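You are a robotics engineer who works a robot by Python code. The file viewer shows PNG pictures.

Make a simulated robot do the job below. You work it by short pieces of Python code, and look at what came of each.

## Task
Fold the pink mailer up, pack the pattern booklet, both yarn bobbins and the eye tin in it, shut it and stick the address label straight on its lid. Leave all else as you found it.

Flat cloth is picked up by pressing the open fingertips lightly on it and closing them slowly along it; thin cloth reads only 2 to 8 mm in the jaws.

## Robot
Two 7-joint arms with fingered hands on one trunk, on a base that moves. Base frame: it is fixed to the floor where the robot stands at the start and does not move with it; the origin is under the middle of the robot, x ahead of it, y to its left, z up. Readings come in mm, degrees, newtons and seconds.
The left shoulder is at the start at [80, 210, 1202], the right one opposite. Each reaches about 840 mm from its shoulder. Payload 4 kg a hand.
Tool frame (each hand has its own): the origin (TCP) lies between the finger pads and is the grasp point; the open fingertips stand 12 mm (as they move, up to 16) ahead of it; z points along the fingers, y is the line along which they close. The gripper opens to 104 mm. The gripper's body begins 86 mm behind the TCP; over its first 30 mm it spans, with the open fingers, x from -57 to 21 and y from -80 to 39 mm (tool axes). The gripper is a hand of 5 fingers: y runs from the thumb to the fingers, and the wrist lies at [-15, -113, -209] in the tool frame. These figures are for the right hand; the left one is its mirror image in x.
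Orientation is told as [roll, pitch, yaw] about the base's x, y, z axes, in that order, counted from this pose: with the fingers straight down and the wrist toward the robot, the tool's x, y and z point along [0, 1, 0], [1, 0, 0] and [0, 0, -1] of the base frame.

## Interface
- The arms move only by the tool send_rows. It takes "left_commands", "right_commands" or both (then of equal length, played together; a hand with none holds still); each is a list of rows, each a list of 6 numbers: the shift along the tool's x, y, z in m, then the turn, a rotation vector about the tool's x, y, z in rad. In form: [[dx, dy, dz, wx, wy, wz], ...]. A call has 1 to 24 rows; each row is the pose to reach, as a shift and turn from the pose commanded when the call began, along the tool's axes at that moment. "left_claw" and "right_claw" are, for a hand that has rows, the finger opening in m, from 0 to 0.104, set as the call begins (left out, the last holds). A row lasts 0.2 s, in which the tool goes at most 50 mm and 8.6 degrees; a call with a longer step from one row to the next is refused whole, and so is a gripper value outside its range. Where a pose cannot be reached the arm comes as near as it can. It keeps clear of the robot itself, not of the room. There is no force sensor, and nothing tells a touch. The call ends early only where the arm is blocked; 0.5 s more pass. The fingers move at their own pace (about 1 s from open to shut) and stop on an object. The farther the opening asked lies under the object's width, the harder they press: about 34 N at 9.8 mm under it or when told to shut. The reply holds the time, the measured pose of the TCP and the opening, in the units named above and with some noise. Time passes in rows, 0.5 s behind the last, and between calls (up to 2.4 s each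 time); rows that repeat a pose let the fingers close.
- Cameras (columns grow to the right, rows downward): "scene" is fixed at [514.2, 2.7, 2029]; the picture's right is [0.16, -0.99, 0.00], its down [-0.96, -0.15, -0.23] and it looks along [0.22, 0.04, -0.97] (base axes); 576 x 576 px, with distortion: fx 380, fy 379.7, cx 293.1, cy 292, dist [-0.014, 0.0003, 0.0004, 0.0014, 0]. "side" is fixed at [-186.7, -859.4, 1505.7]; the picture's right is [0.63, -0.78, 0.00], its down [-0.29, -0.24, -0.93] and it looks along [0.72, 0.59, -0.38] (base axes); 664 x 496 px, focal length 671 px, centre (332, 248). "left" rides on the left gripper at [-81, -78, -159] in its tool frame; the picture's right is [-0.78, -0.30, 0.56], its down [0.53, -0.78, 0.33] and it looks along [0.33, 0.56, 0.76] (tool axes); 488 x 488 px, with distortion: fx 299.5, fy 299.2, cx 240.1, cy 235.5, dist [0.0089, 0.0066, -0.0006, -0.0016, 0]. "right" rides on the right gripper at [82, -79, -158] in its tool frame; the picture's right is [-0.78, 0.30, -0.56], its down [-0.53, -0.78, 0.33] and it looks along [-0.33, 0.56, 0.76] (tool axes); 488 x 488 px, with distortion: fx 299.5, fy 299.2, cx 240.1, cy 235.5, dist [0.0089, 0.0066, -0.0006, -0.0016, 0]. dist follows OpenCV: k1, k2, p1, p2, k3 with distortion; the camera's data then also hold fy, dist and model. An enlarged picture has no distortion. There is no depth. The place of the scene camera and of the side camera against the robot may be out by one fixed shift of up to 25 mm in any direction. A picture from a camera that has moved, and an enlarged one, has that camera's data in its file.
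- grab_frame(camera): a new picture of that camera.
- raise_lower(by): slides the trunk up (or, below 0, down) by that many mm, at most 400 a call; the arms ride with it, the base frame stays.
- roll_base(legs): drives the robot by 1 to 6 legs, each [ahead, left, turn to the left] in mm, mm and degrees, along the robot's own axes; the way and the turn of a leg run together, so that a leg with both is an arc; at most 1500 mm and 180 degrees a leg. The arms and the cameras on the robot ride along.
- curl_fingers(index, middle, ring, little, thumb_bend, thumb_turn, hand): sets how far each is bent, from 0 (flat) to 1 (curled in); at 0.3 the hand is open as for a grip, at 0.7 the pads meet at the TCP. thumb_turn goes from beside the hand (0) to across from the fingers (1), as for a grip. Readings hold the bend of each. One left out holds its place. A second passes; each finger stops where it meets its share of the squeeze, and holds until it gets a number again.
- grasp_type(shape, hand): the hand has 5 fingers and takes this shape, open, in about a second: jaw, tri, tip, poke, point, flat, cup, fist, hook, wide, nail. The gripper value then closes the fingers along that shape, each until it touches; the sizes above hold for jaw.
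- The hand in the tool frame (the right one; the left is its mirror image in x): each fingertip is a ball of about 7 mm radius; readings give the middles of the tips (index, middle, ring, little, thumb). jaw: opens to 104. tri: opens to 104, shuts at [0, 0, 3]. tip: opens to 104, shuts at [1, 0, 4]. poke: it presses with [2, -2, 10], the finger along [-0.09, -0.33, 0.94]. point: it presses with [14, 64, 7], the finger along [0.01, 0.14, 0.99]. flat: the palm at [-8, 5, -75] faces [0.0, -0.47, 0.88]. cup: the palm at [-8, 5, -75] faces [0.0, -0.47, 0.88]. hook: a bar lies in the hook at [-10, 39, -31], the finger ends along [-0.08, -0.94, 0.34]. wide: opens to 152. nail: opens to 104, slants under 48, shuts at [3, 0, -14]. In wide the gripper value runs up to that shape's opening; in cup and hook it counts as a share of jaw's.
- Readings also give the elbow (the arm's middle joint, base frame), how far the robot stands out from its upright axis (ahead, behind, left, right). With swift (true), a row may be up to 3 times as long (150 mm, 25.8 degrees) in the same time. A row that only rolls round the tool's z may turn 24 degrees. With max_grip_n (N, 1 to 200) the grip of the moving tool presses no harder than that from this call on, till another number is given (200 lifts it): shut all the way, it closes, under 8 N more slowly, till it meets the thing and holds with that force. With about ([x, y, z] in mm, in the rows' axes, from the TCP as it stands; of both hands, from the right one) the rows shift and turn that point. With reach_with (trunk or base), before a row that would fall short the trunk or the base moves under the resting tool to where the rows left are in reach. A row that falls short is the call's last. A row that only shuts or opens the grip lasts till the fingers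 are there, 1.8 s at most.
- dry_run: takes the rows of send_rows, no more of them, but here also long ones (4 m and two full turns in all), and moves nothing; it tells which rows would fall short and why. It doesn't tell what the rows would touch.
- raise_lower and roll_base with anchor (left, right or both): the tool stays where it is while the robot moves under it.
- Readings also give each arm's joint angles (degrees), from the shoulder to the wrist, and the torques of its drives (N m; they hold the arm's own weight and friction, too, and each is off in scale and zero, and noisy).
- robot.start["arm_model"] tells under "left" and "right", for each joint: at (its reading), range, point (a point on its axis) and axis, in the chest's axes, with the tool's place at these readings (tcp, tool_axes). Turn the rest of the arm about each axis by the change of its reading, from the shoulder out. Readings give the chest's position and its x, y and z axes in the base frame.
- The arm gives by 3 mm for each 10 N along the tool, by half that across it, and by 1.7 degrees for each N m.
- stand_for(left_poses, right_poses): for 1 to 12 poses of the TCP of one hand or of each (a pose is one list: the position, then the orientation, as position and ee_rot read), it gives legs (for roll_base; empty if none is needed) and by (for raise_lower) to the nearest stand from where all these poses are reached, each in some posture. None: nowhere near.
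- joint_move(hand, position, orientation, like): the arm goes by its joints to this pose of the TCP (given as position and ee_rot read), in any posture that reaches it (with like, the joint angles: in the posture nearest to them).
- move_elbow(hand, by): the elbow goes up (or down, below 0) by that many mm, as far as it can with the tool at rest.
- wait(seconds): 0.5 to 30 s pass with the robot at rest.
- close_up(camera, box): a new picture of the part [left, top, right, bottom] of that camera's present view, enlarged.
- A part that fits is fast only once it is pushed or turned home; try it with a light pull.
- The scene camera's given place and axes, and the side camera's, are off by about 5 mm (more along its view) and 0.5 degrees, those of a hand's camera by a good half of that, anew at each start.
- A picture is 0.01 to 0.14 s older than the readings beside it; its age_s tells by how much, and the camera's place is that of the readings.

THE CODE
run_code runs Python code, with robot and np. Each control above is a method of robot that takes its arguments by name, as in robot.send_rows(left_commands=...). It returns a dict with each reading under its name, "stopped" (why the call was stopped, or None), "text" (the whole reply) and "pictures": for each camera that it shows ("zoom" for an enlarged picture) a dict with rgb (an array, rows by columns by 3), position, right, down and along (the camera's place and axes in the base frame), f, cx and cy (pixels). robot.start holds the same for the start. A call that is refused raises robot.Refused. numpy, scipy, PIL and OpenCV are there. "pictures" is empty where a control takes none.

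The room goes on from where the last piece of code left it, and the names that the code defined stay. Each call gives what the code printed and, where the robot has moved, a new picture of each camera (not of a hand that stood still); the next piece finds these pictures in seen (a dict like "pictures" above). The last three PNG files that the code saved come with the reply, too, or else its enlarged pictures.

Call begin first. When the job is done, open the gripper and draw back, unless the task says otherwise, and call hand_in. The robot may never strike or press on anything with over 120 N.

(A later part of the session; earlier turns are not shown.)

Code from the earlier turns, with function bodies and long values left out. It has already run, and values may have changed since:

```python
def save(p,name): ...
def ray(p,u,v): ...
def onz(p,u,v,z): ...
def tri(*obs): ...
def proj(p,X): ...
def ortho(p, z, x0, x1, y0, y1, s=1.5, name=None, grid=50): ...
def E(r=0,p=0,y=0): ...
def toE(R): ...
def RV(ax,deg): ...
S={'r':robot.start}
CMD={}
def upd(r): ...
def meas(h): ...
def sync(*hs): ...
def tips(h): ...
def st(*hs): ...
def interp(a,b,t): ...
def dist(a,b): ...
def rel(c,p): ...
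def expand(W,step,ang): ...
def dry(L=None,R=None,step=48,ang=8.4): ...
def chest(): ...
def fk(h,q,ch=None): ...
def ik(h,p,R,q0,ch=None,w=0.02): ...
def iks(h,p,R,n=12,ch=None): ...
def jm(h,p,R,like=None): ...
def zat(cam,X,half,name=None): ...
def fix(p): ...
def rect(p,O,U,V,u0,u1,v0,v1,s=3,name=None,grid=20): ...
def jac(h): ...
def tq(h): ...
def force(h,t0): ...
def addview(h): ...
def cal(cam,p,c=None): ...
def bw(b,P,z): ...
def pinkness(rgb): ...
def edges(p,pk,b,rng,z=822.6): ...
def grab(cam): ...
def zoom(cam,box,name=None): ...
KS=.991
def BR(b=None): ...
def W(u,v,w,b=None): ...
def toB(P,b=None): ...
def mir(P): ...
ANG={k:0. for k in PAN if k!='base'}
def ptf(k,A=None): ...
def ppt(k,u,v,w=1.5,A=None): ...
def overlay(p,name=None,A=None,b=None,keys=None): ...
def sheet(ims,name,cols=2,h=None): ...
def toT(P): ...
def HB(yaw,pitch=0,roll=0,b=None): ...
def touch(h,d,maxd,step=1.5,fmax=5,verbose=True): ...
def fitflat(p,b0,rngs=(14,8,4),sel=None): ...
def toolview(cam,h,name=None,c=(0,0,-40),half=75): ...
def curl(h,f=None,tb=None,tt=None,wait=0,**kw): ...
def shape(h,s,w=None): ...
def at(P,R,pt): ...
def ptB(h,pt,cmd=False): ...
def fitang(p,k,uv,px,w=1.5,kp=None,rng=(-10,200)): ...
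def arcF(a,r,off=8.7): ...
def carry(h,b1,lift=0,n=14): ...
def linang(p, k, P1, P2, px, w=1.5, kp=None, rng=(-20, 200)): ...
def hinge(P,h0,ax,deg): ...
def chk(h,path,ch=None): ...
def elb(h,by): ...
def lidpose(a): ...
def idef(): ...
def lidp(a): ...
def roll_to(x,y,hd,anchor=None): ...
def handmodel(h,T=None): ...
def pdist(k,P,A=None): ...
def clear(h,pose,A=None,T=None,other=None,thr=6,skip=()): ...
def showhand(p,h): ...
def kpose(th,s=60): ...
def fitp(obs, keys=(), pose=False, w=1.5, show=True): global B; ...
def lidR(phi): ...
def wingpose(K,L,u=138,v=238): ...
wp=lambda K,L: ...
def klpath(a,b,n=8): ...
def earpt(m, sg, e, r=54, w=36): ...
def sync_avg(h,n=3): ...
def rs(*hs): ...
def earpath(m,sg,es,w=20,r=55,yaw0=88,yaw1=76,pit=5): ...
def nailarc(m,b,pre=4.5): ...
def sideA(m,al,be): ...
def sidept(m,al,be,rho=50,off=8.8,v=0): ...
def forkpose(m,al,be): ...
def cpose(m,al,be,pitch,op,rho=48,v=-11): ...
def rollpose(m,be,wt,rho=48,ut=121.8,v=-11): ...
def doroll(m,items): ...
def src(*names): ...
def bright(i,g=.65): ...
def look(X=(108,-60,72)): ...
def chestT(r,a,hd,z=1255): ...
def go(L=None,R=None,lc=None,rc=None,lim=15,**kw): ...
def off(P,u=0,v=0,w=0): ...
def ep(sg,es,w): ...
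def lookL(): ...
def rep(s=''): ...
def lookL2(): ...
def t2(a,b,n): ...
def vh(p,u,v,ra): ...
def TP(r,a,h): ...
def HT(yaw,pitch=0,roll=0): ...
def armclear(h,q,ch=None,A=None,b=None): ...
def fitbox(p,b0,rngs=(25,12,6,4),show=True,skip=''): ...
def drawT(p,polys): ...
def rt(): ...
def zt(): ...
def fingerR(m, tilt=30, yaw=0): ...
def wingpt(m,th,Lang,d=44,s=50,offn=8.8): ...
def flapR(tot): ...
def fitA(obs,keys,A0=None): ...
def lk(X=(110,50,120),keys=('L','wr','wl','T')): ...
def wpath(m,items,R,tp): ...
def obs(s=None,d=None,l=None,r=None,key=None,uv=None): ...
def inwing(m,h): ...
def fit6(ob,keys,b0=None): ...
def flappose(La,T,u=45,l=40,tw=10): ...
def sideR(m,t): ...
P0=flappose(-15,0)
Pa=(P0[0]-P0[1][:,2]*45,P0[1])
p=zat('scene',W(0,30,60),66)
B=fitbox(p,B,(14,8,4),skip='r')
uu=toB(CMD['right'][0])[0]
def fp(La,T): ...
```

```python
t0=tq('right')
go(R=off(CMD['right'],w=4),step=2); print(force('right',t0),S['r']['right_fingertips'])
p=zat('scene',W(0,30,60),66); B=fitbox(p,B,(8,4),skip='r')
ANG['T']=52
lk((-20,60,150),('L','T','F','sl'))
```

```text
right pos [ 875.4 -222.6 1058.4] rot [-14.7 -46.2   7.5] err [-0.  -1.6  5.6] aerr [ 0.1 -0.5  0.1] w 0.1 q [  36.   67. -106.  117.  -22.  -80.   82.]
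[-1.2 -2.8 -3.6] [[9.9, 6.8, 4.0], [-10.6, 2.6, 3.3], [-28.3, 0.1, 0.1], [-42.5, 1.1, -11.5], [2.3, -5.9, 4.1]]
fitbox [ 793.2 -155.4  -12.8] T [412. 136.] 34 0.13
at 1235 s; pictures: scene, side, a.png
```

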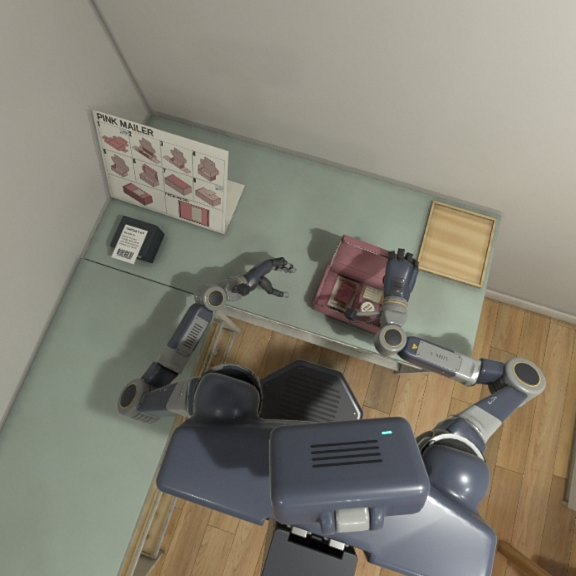

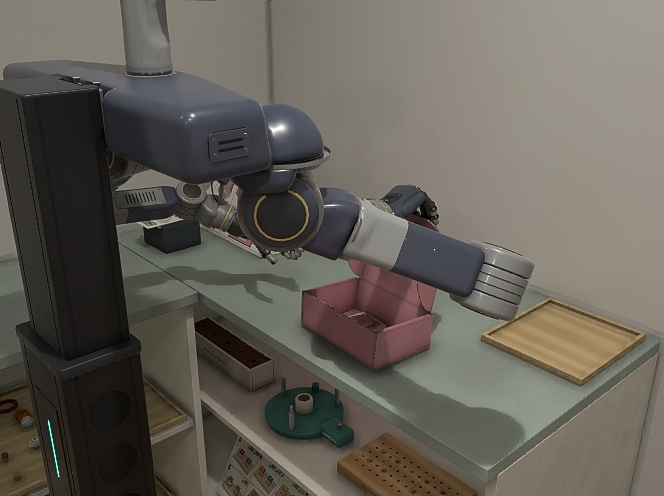

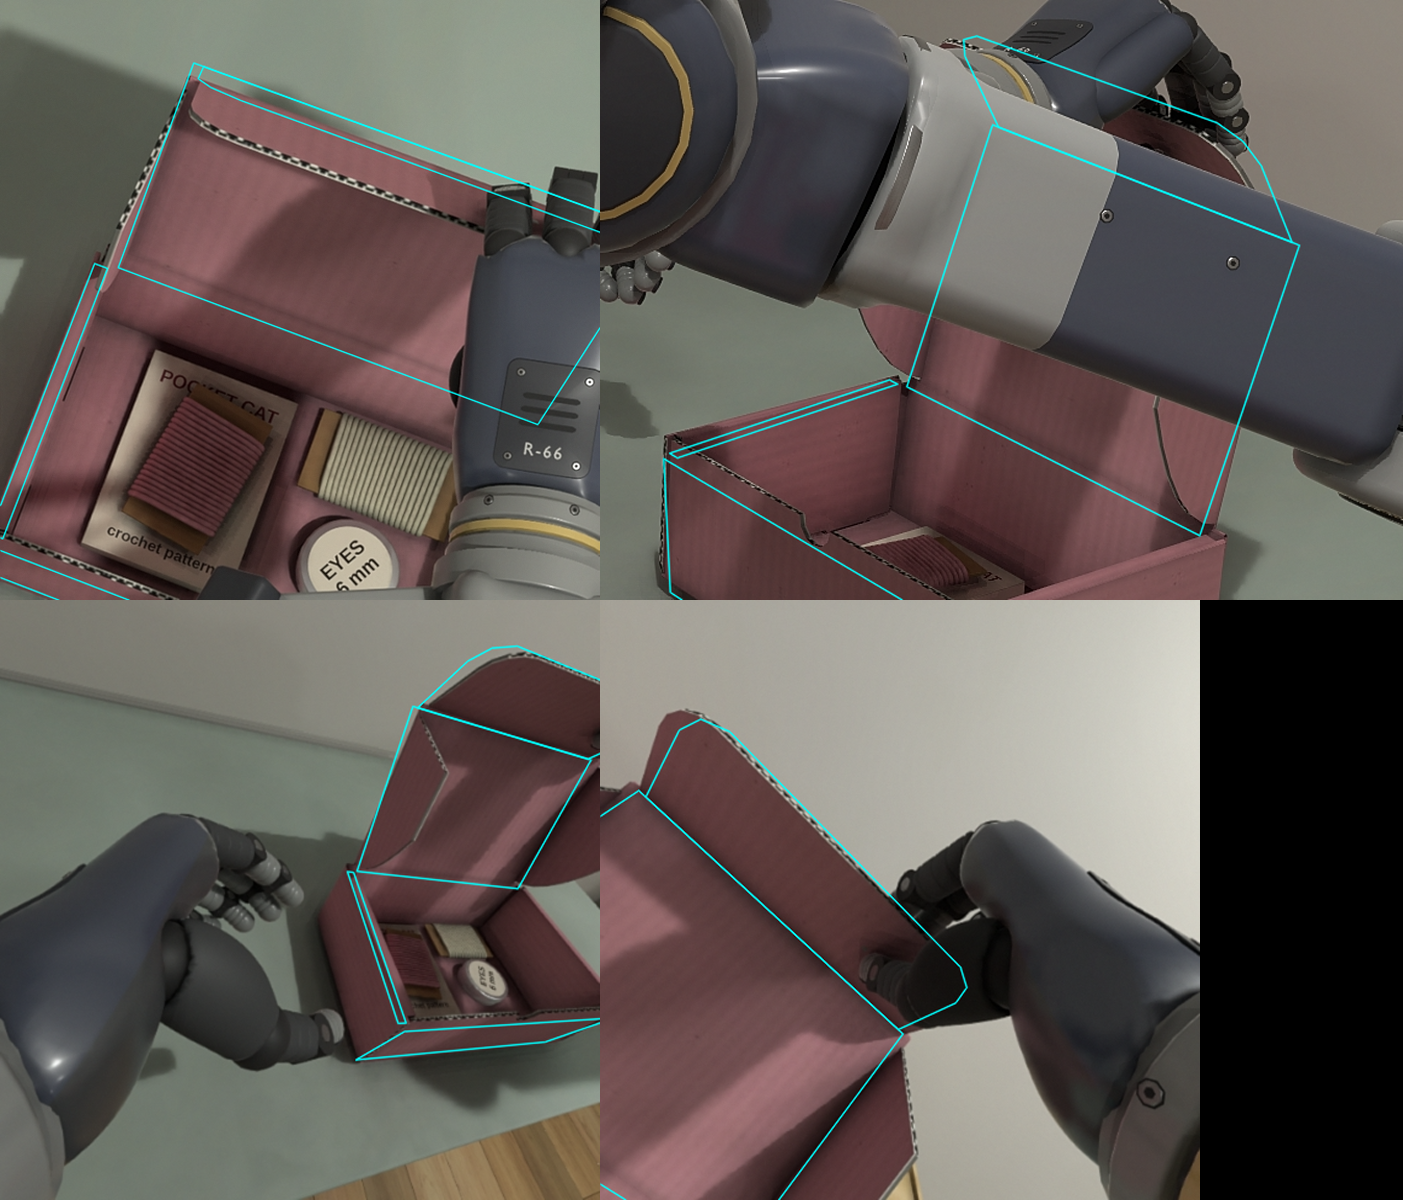

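```python
uu=toB(CMD['right'][0])[0]
go(R=[off(fp(La,T),w=dw) for La,T,dw in [(-21,70,-3),(-22,78,-4),(-23,86,-4),(-24,94,-4)]],step=5,ang=4)
ANG['L']=-24; ANG['T']=88
lk((-20,60,150),('L','T','F','sl'))
```

```text
right pos [ 870.9 -219.3 1035.9] rot [-34.1 -66.6  23.8] err [-0.3  0.3  5.3] aerr [ 0.3 -0.4  0.1] w 0.1 q [  34.   60. -124.  104.  -58.  -89.   98.]
at 1237 s; pictures: scene, right, side, a.png
```

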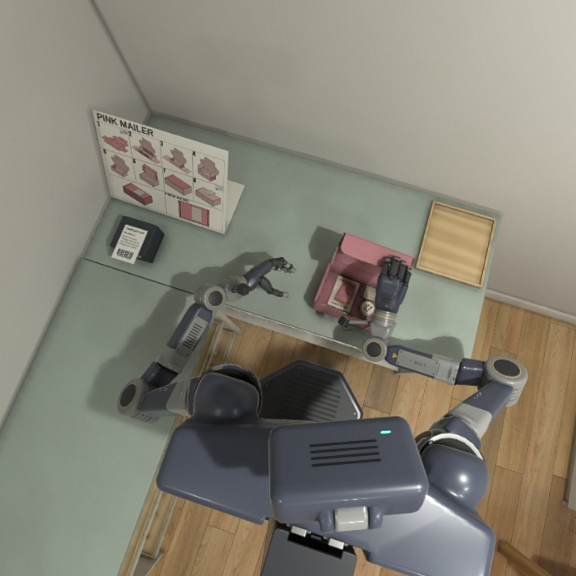

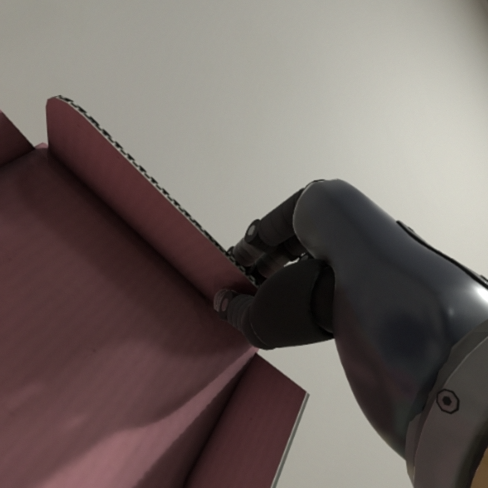

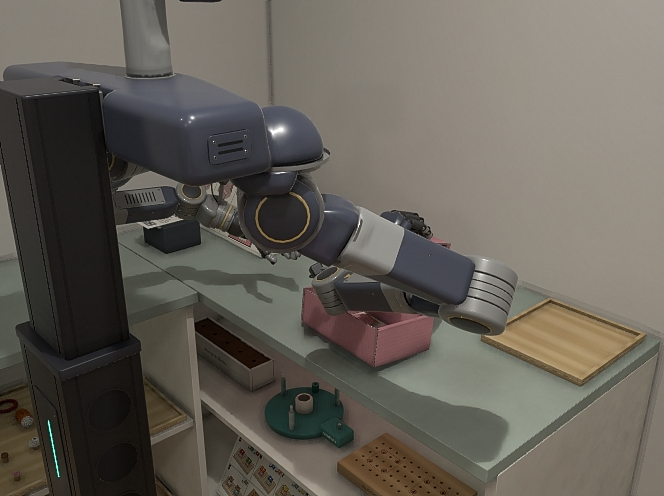

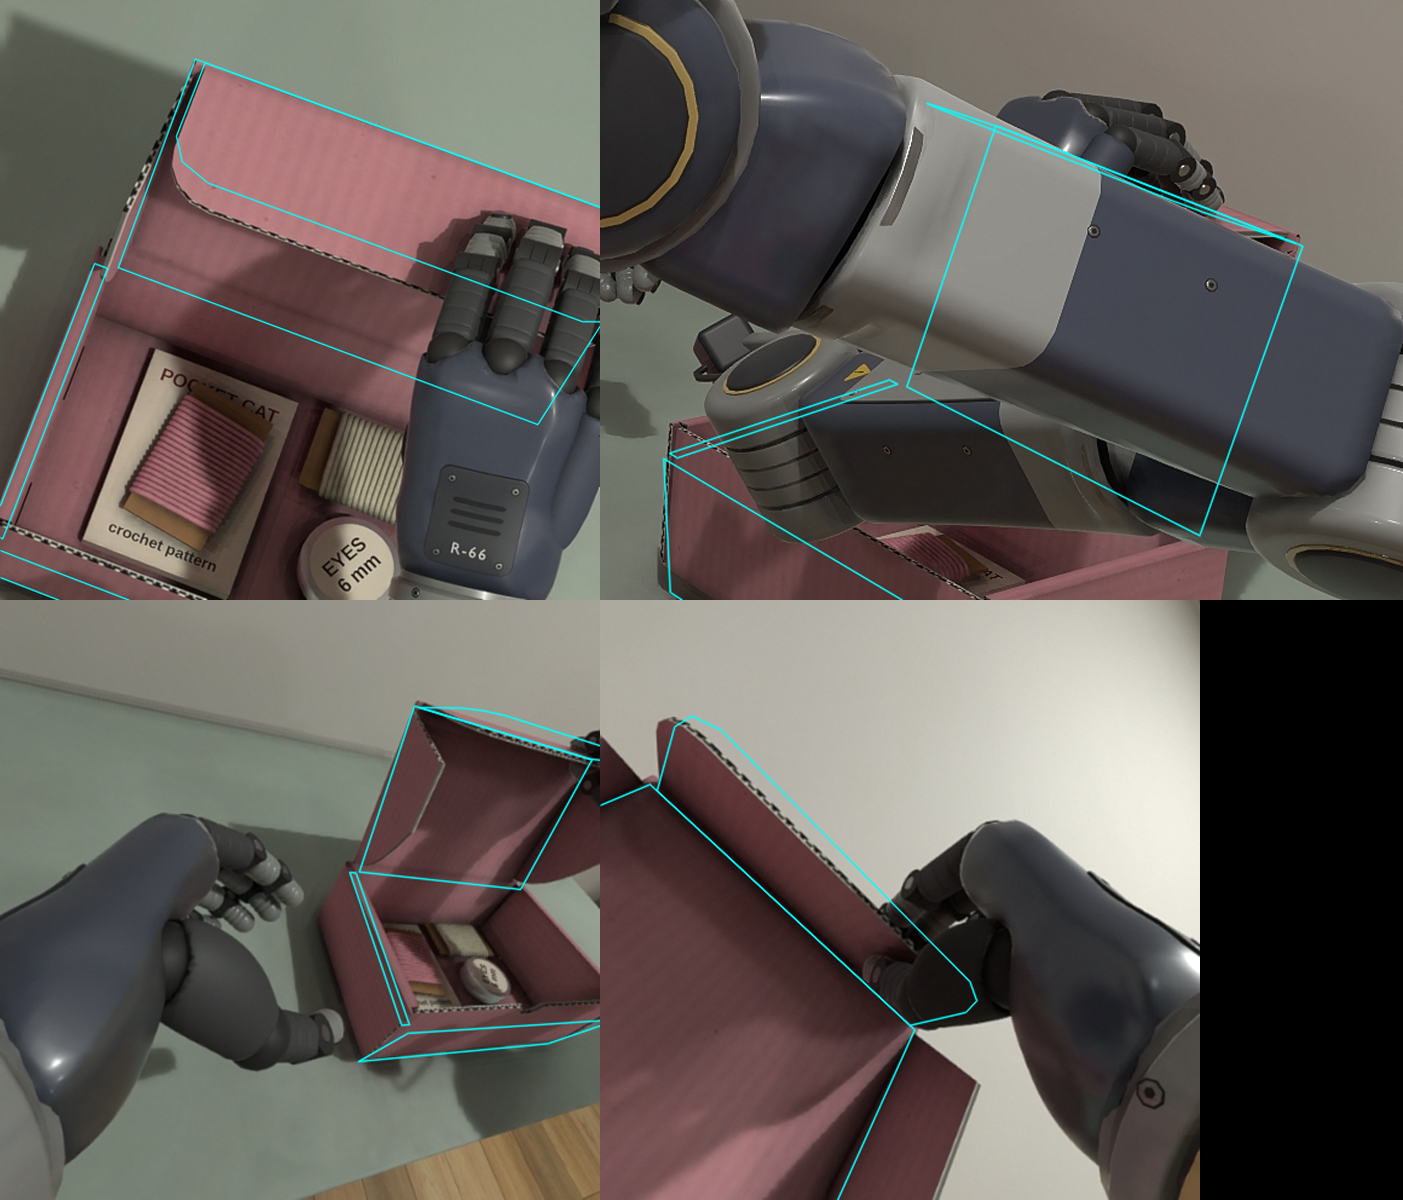

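```python
ed=((-80,354.5),(80,354.5))
fitp(obs(s=(300,247),r=(780,808),key='T',uv=ed)+obs(s=(430,293),r=(860,893),key='T',uv=ed)+obs(s=(400,133),key='L',uv=((-100,286.5),(100,286.5))),('L','T'))
print(toB(meas('right')[0]))
```

```text
{'L': -22.3, 'T': 96.2} [ 793.2 -155.4  -12.8] res [ 1.8 -2.4 -0.2  0.7 -7.3]
[ 45.1  89.9 216.2]
at 1237 s; pictures: none, as the robot has not moved
```

```python
go(R=[off(fp(La,T),w=dw) for La,T,dw in [(-21,86,-4),(-18,78,-4),(-15,70,-4),(-13,63,-4)]],step=5,ang=4)
go(rc=44,hold=4,max_grip_n=200)
P=CMD['right']; go(R=(P[0]-P[1][:,2]*65,P[1]),step=12)
P=CMD['right']; go(R=(W(90,-20,330),HB(0,-15)),step=25)
p=zat('scene',W(0,30,60),66); B=fitbox(p,B,(14,8,4),skip='r')
ANG['L']=-15; ANG['T']=60
lk((-20,60,150),('L','T','F','sl'))
```

```text
right pos [ 852.1 -215.1 1051.5] rot [-16.4 -48.7   8.7] err [-0.8  0.4  0.9] aerr [ 0.  -0.2  0.1] w 0.1 q [  36.   64. -110.  119.  -30.  -85.   82.]
right pos [ 853.5 -215.5 1050.2] rot [-16.5 -48.6   8.7] err [ 0.6 -0.  -0.4] aerr [-0.1 -0.1 -0. ] w 44.8 q [  36.   64. -111.  119.  -30.  -85.   82.]
right pos [ 804.2 -205.3 1091.9] rot [-16.5 -48.5   8.8] err [ 0.2 -0.9  0. ] aerr [-0.1 -0.   0.1] w 44.8 q [  32.   63. -108.  130.  -29.  -96.   75.]
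right pos [ 753.8 -237.7 1149.4] rot [  0.1 -14.8 -12.9] err [ 0.   1.1 -0.3] aerr [ 0.1  0.2 -0.1] w 44.8 q [  30.   91.  -65.  129.   52. -115.   85.]
fitbox [ 791.3 -155.3  -13. ] T [412. 134.] 31 0.09
at 1245 s; pictures: scene, right, side, a.png
```

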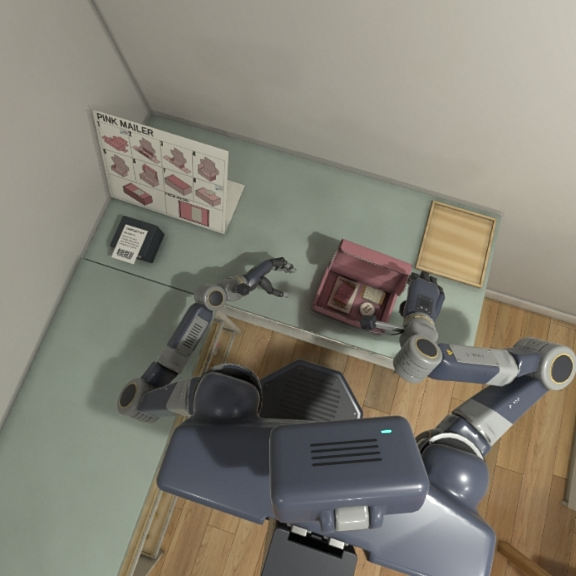

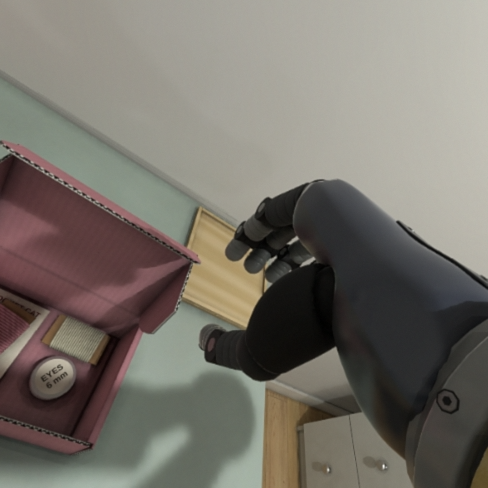

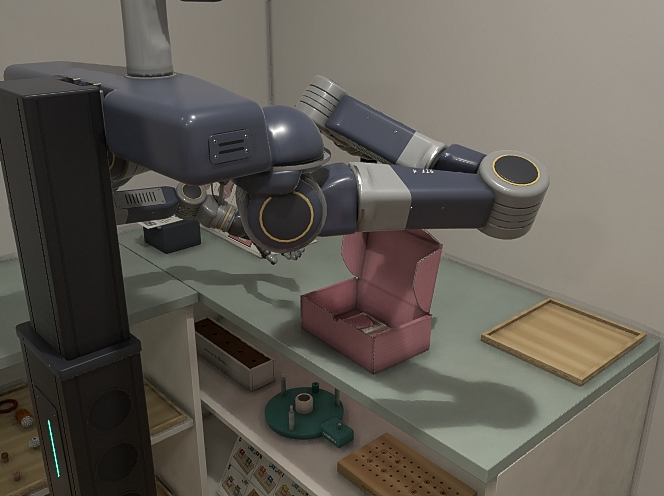

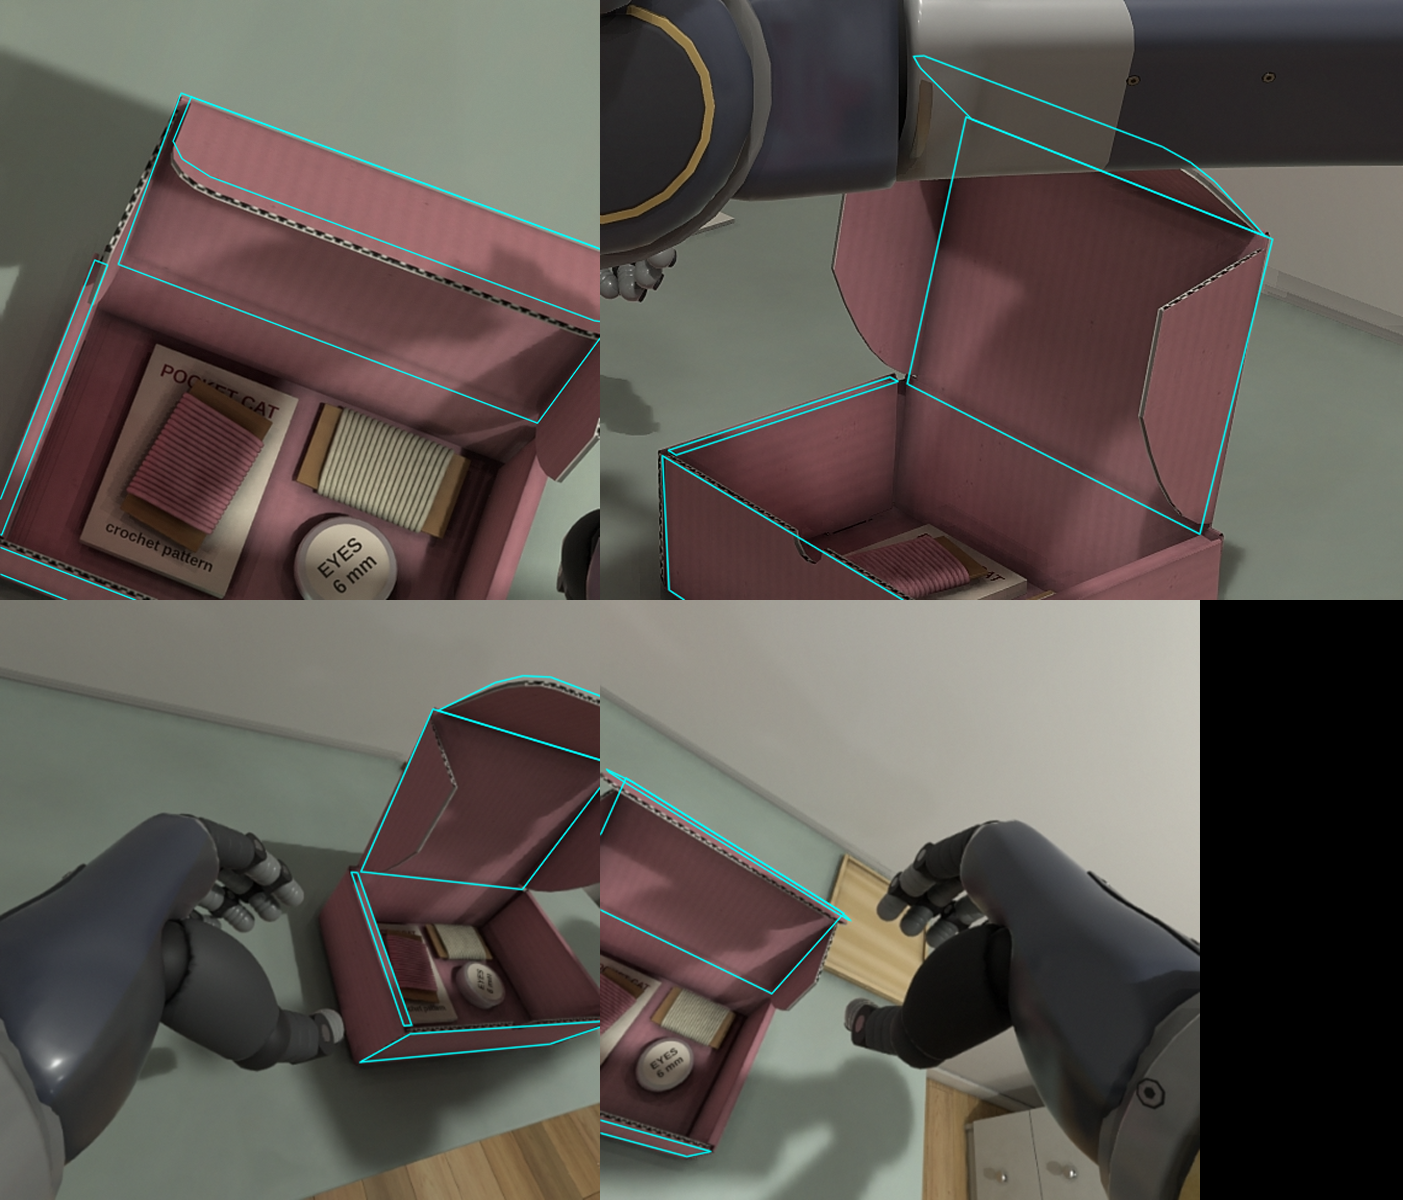

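```python
fitp(obs(s=(300,224),key='T',uv=ed)+obs(s=(500,299),key='T',uv=ed)+obs(s=(400,175),key='L',uv=((-100,286.5),(100,286.5)))+obs(d=(1269,236),key='L',uv=(103.5,286.5)),('L','T'))
curl('right',[.5,.5,.5,.4],.5,1,wait=.5); T5=np.array(S['r']['right_fingertips'])
curl('right',None,.65,1,wait=.5)
curl('right',None,.1,1,wait=.5); T1=np.array(S['r']['right_fingertips'])
FT=T1[:2].mean(0)
def lidpose(phi,pitch,s=112,u=20,offn=8.5,tp=None):
    return at(W(*ppt('L',u,146+s/KS,1.5-offn,{**ANG,'L':180-ANG['K']-phi})),HB(0,pitch),FT if tp is None else tp)
for phi,pi_ in [(112,20),(105,20),(95,20),(85,20),(75,20),(65,17),(55,12),(45,5),(38,-5)]:
    P=lidpose(phi,pi_); print(phi,toB(P[0]).round(),clear('right',P,{**ANG,'L':min(180-ANG['K']-phi,90) if phi<106 else ANG['L']},T1,thr=8))
chk('right',[lidpose(phi,pi_) for phi,pi_ in [(112,20),(85,20),(55,12),(38,-5),(28,-28),(0,-28)]])
```

```text
{'L': -14.6, 'T': 63.8} [ 791.3 -155.3  -13. ] res [ 0.  -0.  -0.9  1.6  2.1]
right [0.5, 0.5, 0.5, 0.4, 0.5, 1.0] [[6.0, 33.4, 3.9], [-11.6, 32.6, 4.6], [-28.4, 33.2, -0.2], [-43.2, 48.0, -15.3], [-0.2, -33.8, 2.3]]
right [0.5, 0.5, 0.5, 0.4, 0.65, 1.0] [[6.0, 33.4, 3.9], [-11.6, 32.6, 4.6], [-28.4, 33.2, -0.2], [-43.2, 48.0, -15.3], [0.2, -13.4, 2.9]]
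right [0.5, 0.5, 0.5, 0.4, 0.0, 1.0] [[6.0, 33.4, 3.9], [-11.6, 32.6, 4.6], [-28.4, 33.2, -0.2], [-43.2, 48.0, -15.3], [0.7, -74.9, -5.9]]
112 [ 17.  91. 190.] T:thumb -7
105 [ 17.  79. 196.] L:mid -1, T:thumbB 4
95 [ 17.  60. 200.] L:mid -1, T:thumb 4
85 [ 17.  40. 202.] L:mid -1, T:thumb 5
75 [ 17.  21. 200.] L:mid -1
65 [ 17.   1. 193.] L:mid -1
55 [ 17. -17. 182.] L:mid -1
45 [ 17. -34. 167.] L:mid -1
38 [ 17. -45. 151.] L:mid -1
right [ 16.  89. -87.  76.  73. -85.  65.] e 0.0 mg 30 elbow [311. -55. 411.]
right [ 19.  93. -88.  88.  76. -87.  74.] e 0.0 mg 28 elbow [325. -60. 428.]
right [ 20.  92. -93. 107.  66. -87.  92.] e 0.0 mg 28 elbow [331. -62. 427.]
right [  14.   88. -105.  120.   42.  -95.  114.] e 0.0 mg 20 elbow [300. -52. 408.]
right [   3.   73. -123.  119.    8. -115.  127.] e 0.1 mg 0 elbow [241. -54. 339.]
right [  45.   24. -127.  113.  -46.  -95.   84.] e 0.0 mg 20 elbow [ 327. -254.  146.]
at 1249 s; pictures: scene, right, side
```

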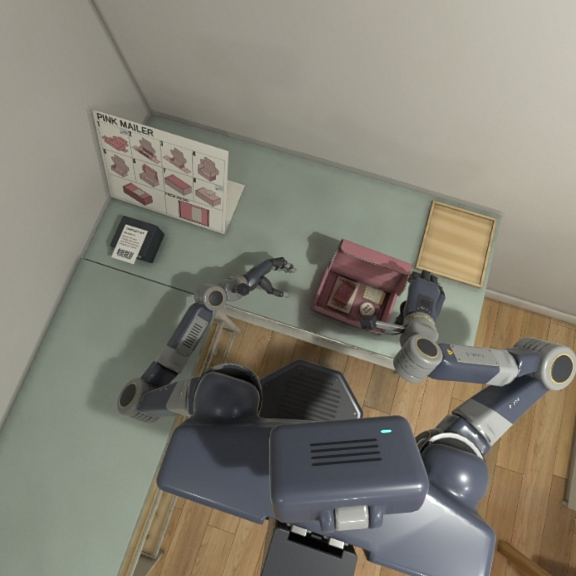

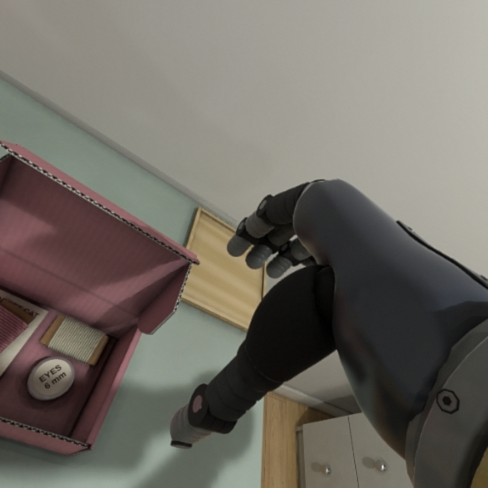

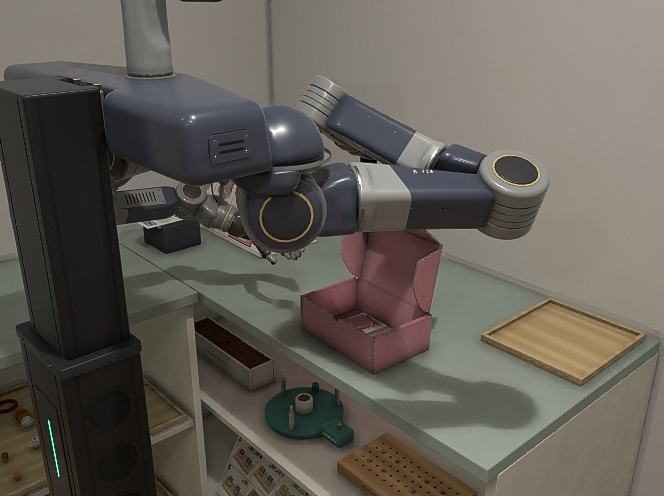

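```python
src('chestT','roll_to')
print({k:v for k,v in S['r'].items() if 'base' in k or 'chest' in k or 'trunk' in k})
def stopL(u=0,v=81.5,w=56,pitch=0,yaw=-90): return at(W(u,v,w),HB(yaw,pitch),[-3,0,3])
RP=[lidpose(phi,pi_,u=35) for phi,pi_ in [(112,25),(85,22),(55,12),(45,0),(38,-10),(28,-28),(15,-15),(0,-15)]]
for a_ in (-360,-390):
  for z_ in (1230,1180):
    ch=chestT(403,a_,-8.6,z_); print(a_,z_); chk('right',RP,ch); chk('left',[stopL(-150,100,120),stopL(),stopL(pitch=-20)],ch)
```

```text
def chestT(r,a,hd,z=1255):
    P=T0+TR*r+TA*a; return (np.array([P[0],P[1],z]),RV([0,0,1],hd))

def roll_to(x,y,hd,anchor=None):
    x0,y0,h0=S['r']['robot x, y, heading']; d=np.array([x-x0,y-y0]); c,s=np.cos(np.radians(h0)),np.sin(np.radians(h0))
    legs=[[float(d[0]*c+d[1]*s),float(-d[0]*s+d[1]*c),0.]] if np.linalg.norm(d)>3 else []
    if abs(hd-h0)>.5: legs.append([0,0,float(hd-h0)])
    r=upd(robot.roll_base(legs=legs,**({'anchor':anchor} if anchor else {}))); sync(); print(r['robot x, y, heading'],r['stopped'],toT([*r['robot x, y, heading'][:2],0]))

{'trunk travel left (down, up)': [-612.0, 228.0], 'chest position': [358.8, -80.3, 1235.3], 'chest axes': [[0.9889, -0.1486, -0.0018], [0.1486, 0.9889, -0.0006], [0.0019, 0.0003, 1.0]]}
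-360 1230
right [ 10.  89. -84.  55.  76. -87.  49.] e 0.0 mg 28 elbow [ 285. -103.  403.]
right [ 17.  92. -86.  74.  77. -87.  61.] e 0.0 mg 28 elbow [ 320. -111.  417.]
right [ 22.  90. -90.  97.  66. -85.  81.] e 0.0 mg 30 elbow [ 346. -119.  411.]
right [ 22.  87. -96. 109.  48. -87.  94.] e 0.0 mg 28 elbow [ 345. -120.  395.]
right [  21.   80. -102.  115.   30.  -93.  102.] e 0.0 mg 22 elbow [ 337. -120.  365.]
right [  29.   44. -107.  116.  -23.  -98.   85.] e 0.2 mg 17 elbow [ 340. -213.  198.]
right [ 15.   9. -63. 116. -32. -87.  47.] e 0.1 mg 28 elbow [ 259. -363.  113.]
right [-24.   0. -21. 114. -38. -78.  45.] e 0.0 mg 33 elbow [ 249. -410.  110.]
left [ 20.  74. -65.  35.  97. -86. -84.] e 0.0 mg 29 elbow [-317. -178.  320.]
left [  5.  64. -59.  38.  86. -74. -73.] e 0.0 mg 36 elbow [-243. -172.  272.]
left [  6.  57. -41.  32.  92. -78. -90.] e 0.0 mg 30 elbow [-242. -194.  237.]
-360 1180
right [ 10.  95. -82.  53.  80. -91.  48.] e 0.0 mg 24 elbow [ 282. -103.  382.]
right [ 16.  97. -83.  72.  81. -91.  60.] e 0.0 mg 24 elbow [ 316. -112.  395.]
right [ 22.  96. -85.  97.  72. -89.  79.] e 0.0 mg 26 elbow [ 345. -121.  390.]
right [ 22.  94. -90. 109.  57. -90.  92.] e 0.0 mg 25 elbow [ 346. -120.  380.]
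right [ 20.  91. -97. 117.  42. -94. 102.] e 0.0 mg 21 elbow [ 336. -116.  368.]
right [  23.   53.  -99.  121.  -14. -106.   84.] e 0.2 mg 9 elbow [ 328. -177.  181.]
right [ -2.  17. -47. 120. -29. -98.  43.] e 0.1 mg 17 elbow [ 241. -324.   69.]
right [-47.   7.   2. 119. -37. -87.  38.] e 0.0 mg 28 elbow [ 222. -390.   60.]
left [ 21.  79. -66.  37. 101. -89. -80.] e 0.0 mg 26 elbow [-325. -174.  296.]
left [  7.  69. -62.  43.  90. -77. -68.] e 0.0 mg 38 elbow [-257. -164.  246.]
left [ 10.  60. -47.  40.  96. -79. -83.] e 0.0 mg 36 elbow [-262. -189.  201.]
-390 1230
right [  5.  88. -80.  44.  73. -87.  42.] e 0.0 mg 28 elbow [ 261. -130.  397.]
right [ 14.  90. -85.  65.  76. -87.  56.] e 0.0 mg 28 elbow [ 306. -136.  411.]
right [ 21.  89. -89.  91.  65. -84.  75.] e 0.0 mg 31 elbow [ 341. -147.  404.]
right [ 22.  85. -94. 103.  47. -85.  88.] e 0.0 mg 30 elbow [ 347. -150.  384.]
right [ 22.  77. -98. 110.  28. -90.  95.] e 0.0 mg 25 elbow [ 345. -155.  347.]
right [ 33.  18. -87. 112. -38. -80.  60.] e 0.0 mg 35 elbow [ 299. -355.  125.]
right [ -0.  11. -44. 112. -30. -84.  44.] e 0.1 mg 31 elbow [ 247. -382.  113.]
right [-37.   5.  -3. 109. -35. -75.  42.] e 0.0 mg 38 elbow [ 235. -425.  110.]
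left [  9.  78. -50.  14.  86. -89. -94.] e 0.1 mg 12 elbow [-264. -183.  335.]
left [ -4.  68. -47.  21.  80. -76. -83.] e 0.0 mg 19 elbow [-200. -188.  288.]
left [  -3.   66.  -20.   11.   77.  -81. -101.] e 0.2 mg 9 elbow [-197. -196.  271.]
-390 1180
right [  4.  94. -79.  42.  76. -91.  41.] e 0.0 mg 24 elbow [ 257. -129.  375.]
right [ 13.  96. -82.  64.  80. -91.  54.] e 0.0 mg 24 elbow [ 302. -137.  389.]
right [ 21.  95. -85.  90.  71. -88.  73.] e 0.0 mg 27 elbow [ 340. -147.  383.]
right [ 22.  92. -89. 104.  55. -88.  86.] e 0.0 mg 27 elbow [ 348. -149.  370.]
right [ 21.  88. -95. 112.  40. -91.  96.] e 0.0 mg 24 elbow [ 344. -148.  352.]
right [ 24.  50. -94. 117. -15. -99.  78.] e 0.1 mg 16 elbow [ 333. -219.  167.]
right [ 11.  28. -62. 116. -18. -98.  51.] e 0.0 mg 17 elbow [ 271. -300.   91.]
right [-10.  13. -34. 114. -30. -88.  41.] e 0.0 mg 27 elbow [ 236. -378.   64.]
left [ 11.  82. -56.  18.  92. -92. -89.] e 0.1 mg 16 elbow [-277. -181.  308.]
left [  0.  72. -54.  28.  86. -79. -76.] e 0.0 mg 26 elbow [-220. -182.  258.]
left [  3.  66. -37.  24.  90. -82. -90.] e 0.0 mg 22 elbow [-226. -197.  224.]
at 1249 s; pictures: none, as the robot has not moved
```

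```python
P=TP(403,-365,0); roll_to(P[0],P[1],-8.6)
T1=np.array(S['r']['right_fingertips']); print(T1)
Pb=lidpose(108,27,s=116,u=25)
for d in (70,50,35,20,10,0):
    Q=(Pb[0]-Pb[1][:,2]*d+BR()@[0,-d*.25,0],Pb[1]); print(d,clear('right',Q,None,T1,thr=9))
path=[(Pb[0]-Pb[1][:,2]*d+BR()@[0,-d*.25,0],Pb[1]) for d in (85,60)]
chk('right',path)
print(toB(CMD['right'][0]),toB(path[0][0]))
go(R=[(W(40,20,335),HB(0,10))]+path,step=25); rs('right')
lk((20,100,220),('L','T'))
```

```text
[296.4, -74.0, -8.6] None [ 404.8 -367.8 -819.7]
[[  6.   33.4   3.9]
 [-11.6  32.6   4.6]
 [-28.4  33.2  -0.2]
 [-43.2  48.  -15.3]
 [  0.7 -74.9  -5.9]]
70 
50 
35 L:mid 8, T:mid 8
20 L:mid 7, T:mid 8
10 L:mid 7, T:thumb 6
0 L:mid 7, T:thumb -0
right [  3.  97. -79.  39.  79. -95.  40.] e 0.0 mg 20 elbow [ 245. -108.  449.]
right [  4.  95. -81.  43.  80. -93.  43.] e 0.0 mg 22 elbow [ 254. -107.  438.]
[ 93.7 -79.1 331.5] [ 22.  105.  276.5]
right pos [ 885.2 -202.  1072.4] rot [  0.   26.6 -13. ] err [ 1.6 -2.8 -1.6] aerr [-0.1 -0.4  0. ] w 93.5 q [  5.  93. -75.  45.  74. -95.  43.]
right pos [ 885.2 -199.5 1073.4] rot [ -0.1  27.  -13.1] err [ 1.6 -0.3 -0.6] aerr [-0.1  0.  -0. ] w 93.5 q [  5.  94. -78.  45.  77. -94.  43.]
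at 1254 s; pictures: scene, right, left, side, a.png
```

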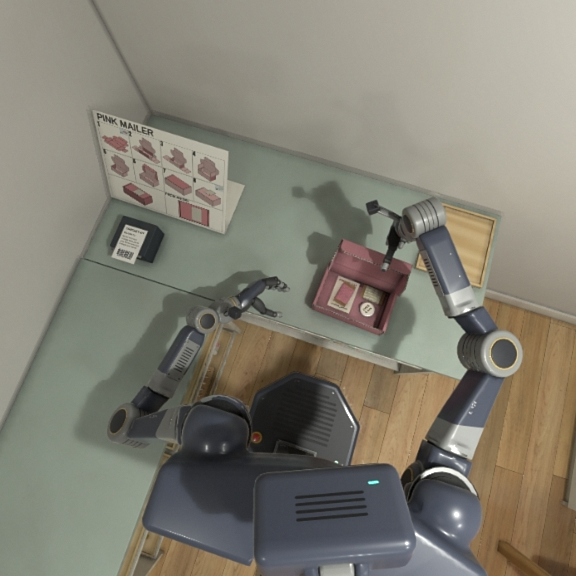

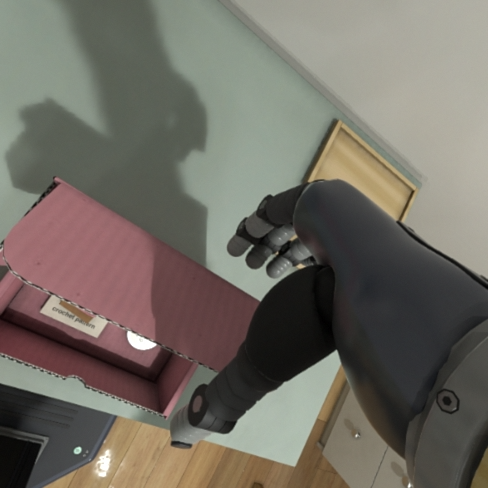

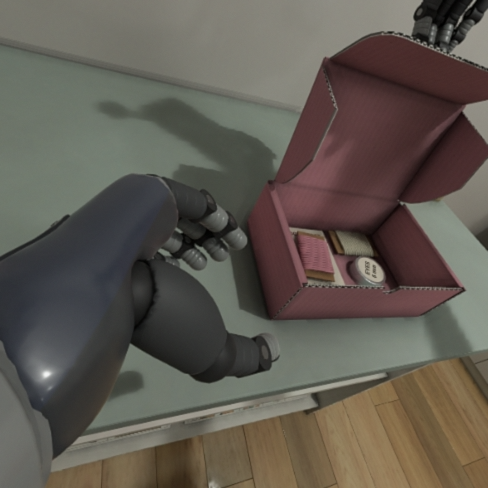

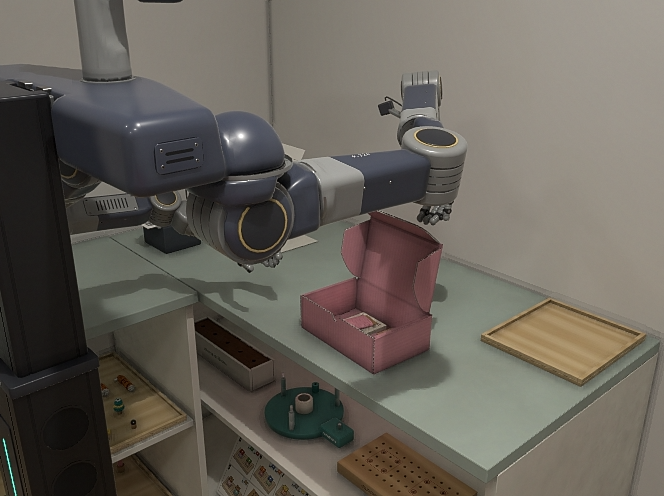

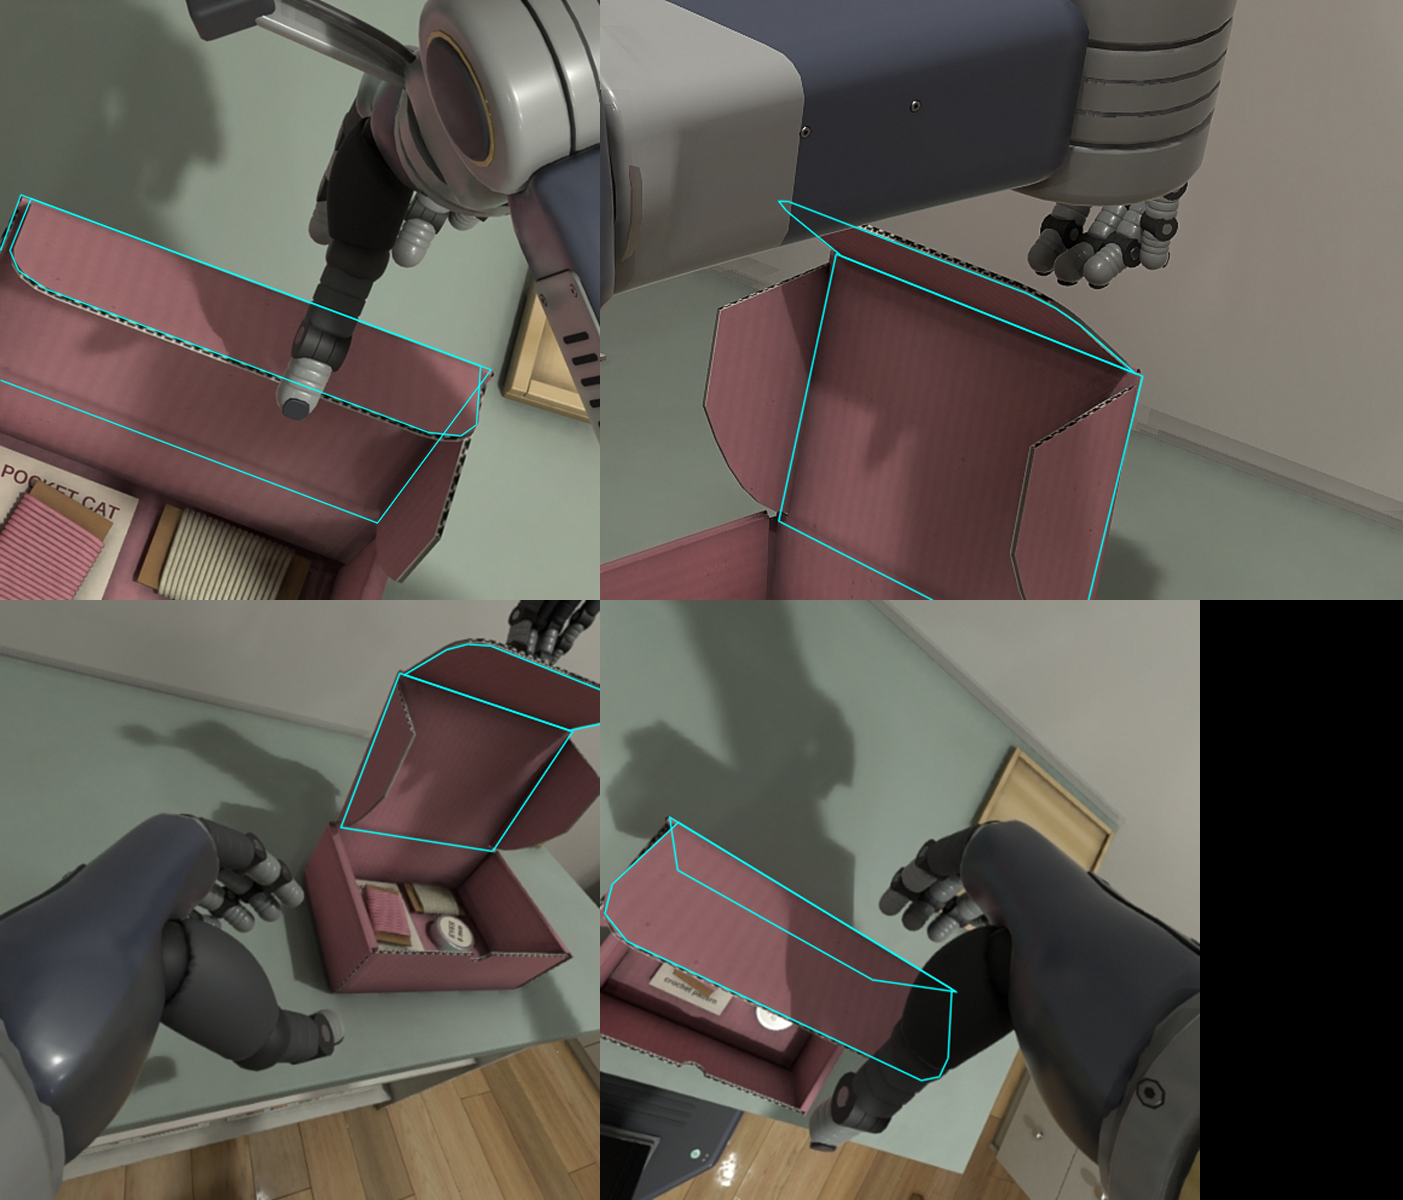

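```python
go(R=[(Pb[0]-Pb[1][:,2]*d+BR()@[0,-d*.25,0],Pb[1]) for d in (35,10)],step=12,quiet=True)
go(R=[lidpose(phi,pi_,s=s_,u=25) for phi,pi_,s_ in [(104,27,121),(98,26,120),(92,25,119),(86,24,118),(80,23,116),(72,21,114)]],step=6)
ANG['L']=180-90.5-73
lk((0,30,130),('L','T','wl','wr','sl','sr'))
```

```text
right pos [ 801.1 -179.7 1022. ] rot [ -0.1  21.2 -13.2] err [0.4 0.3 1.1] aerr [-0.   0.2 -0.1] w 91.4 q [ 17.  86. -80.  80.  69. -92.  65.]
at 1259 s; pictures: scene, right, side, a.png
```

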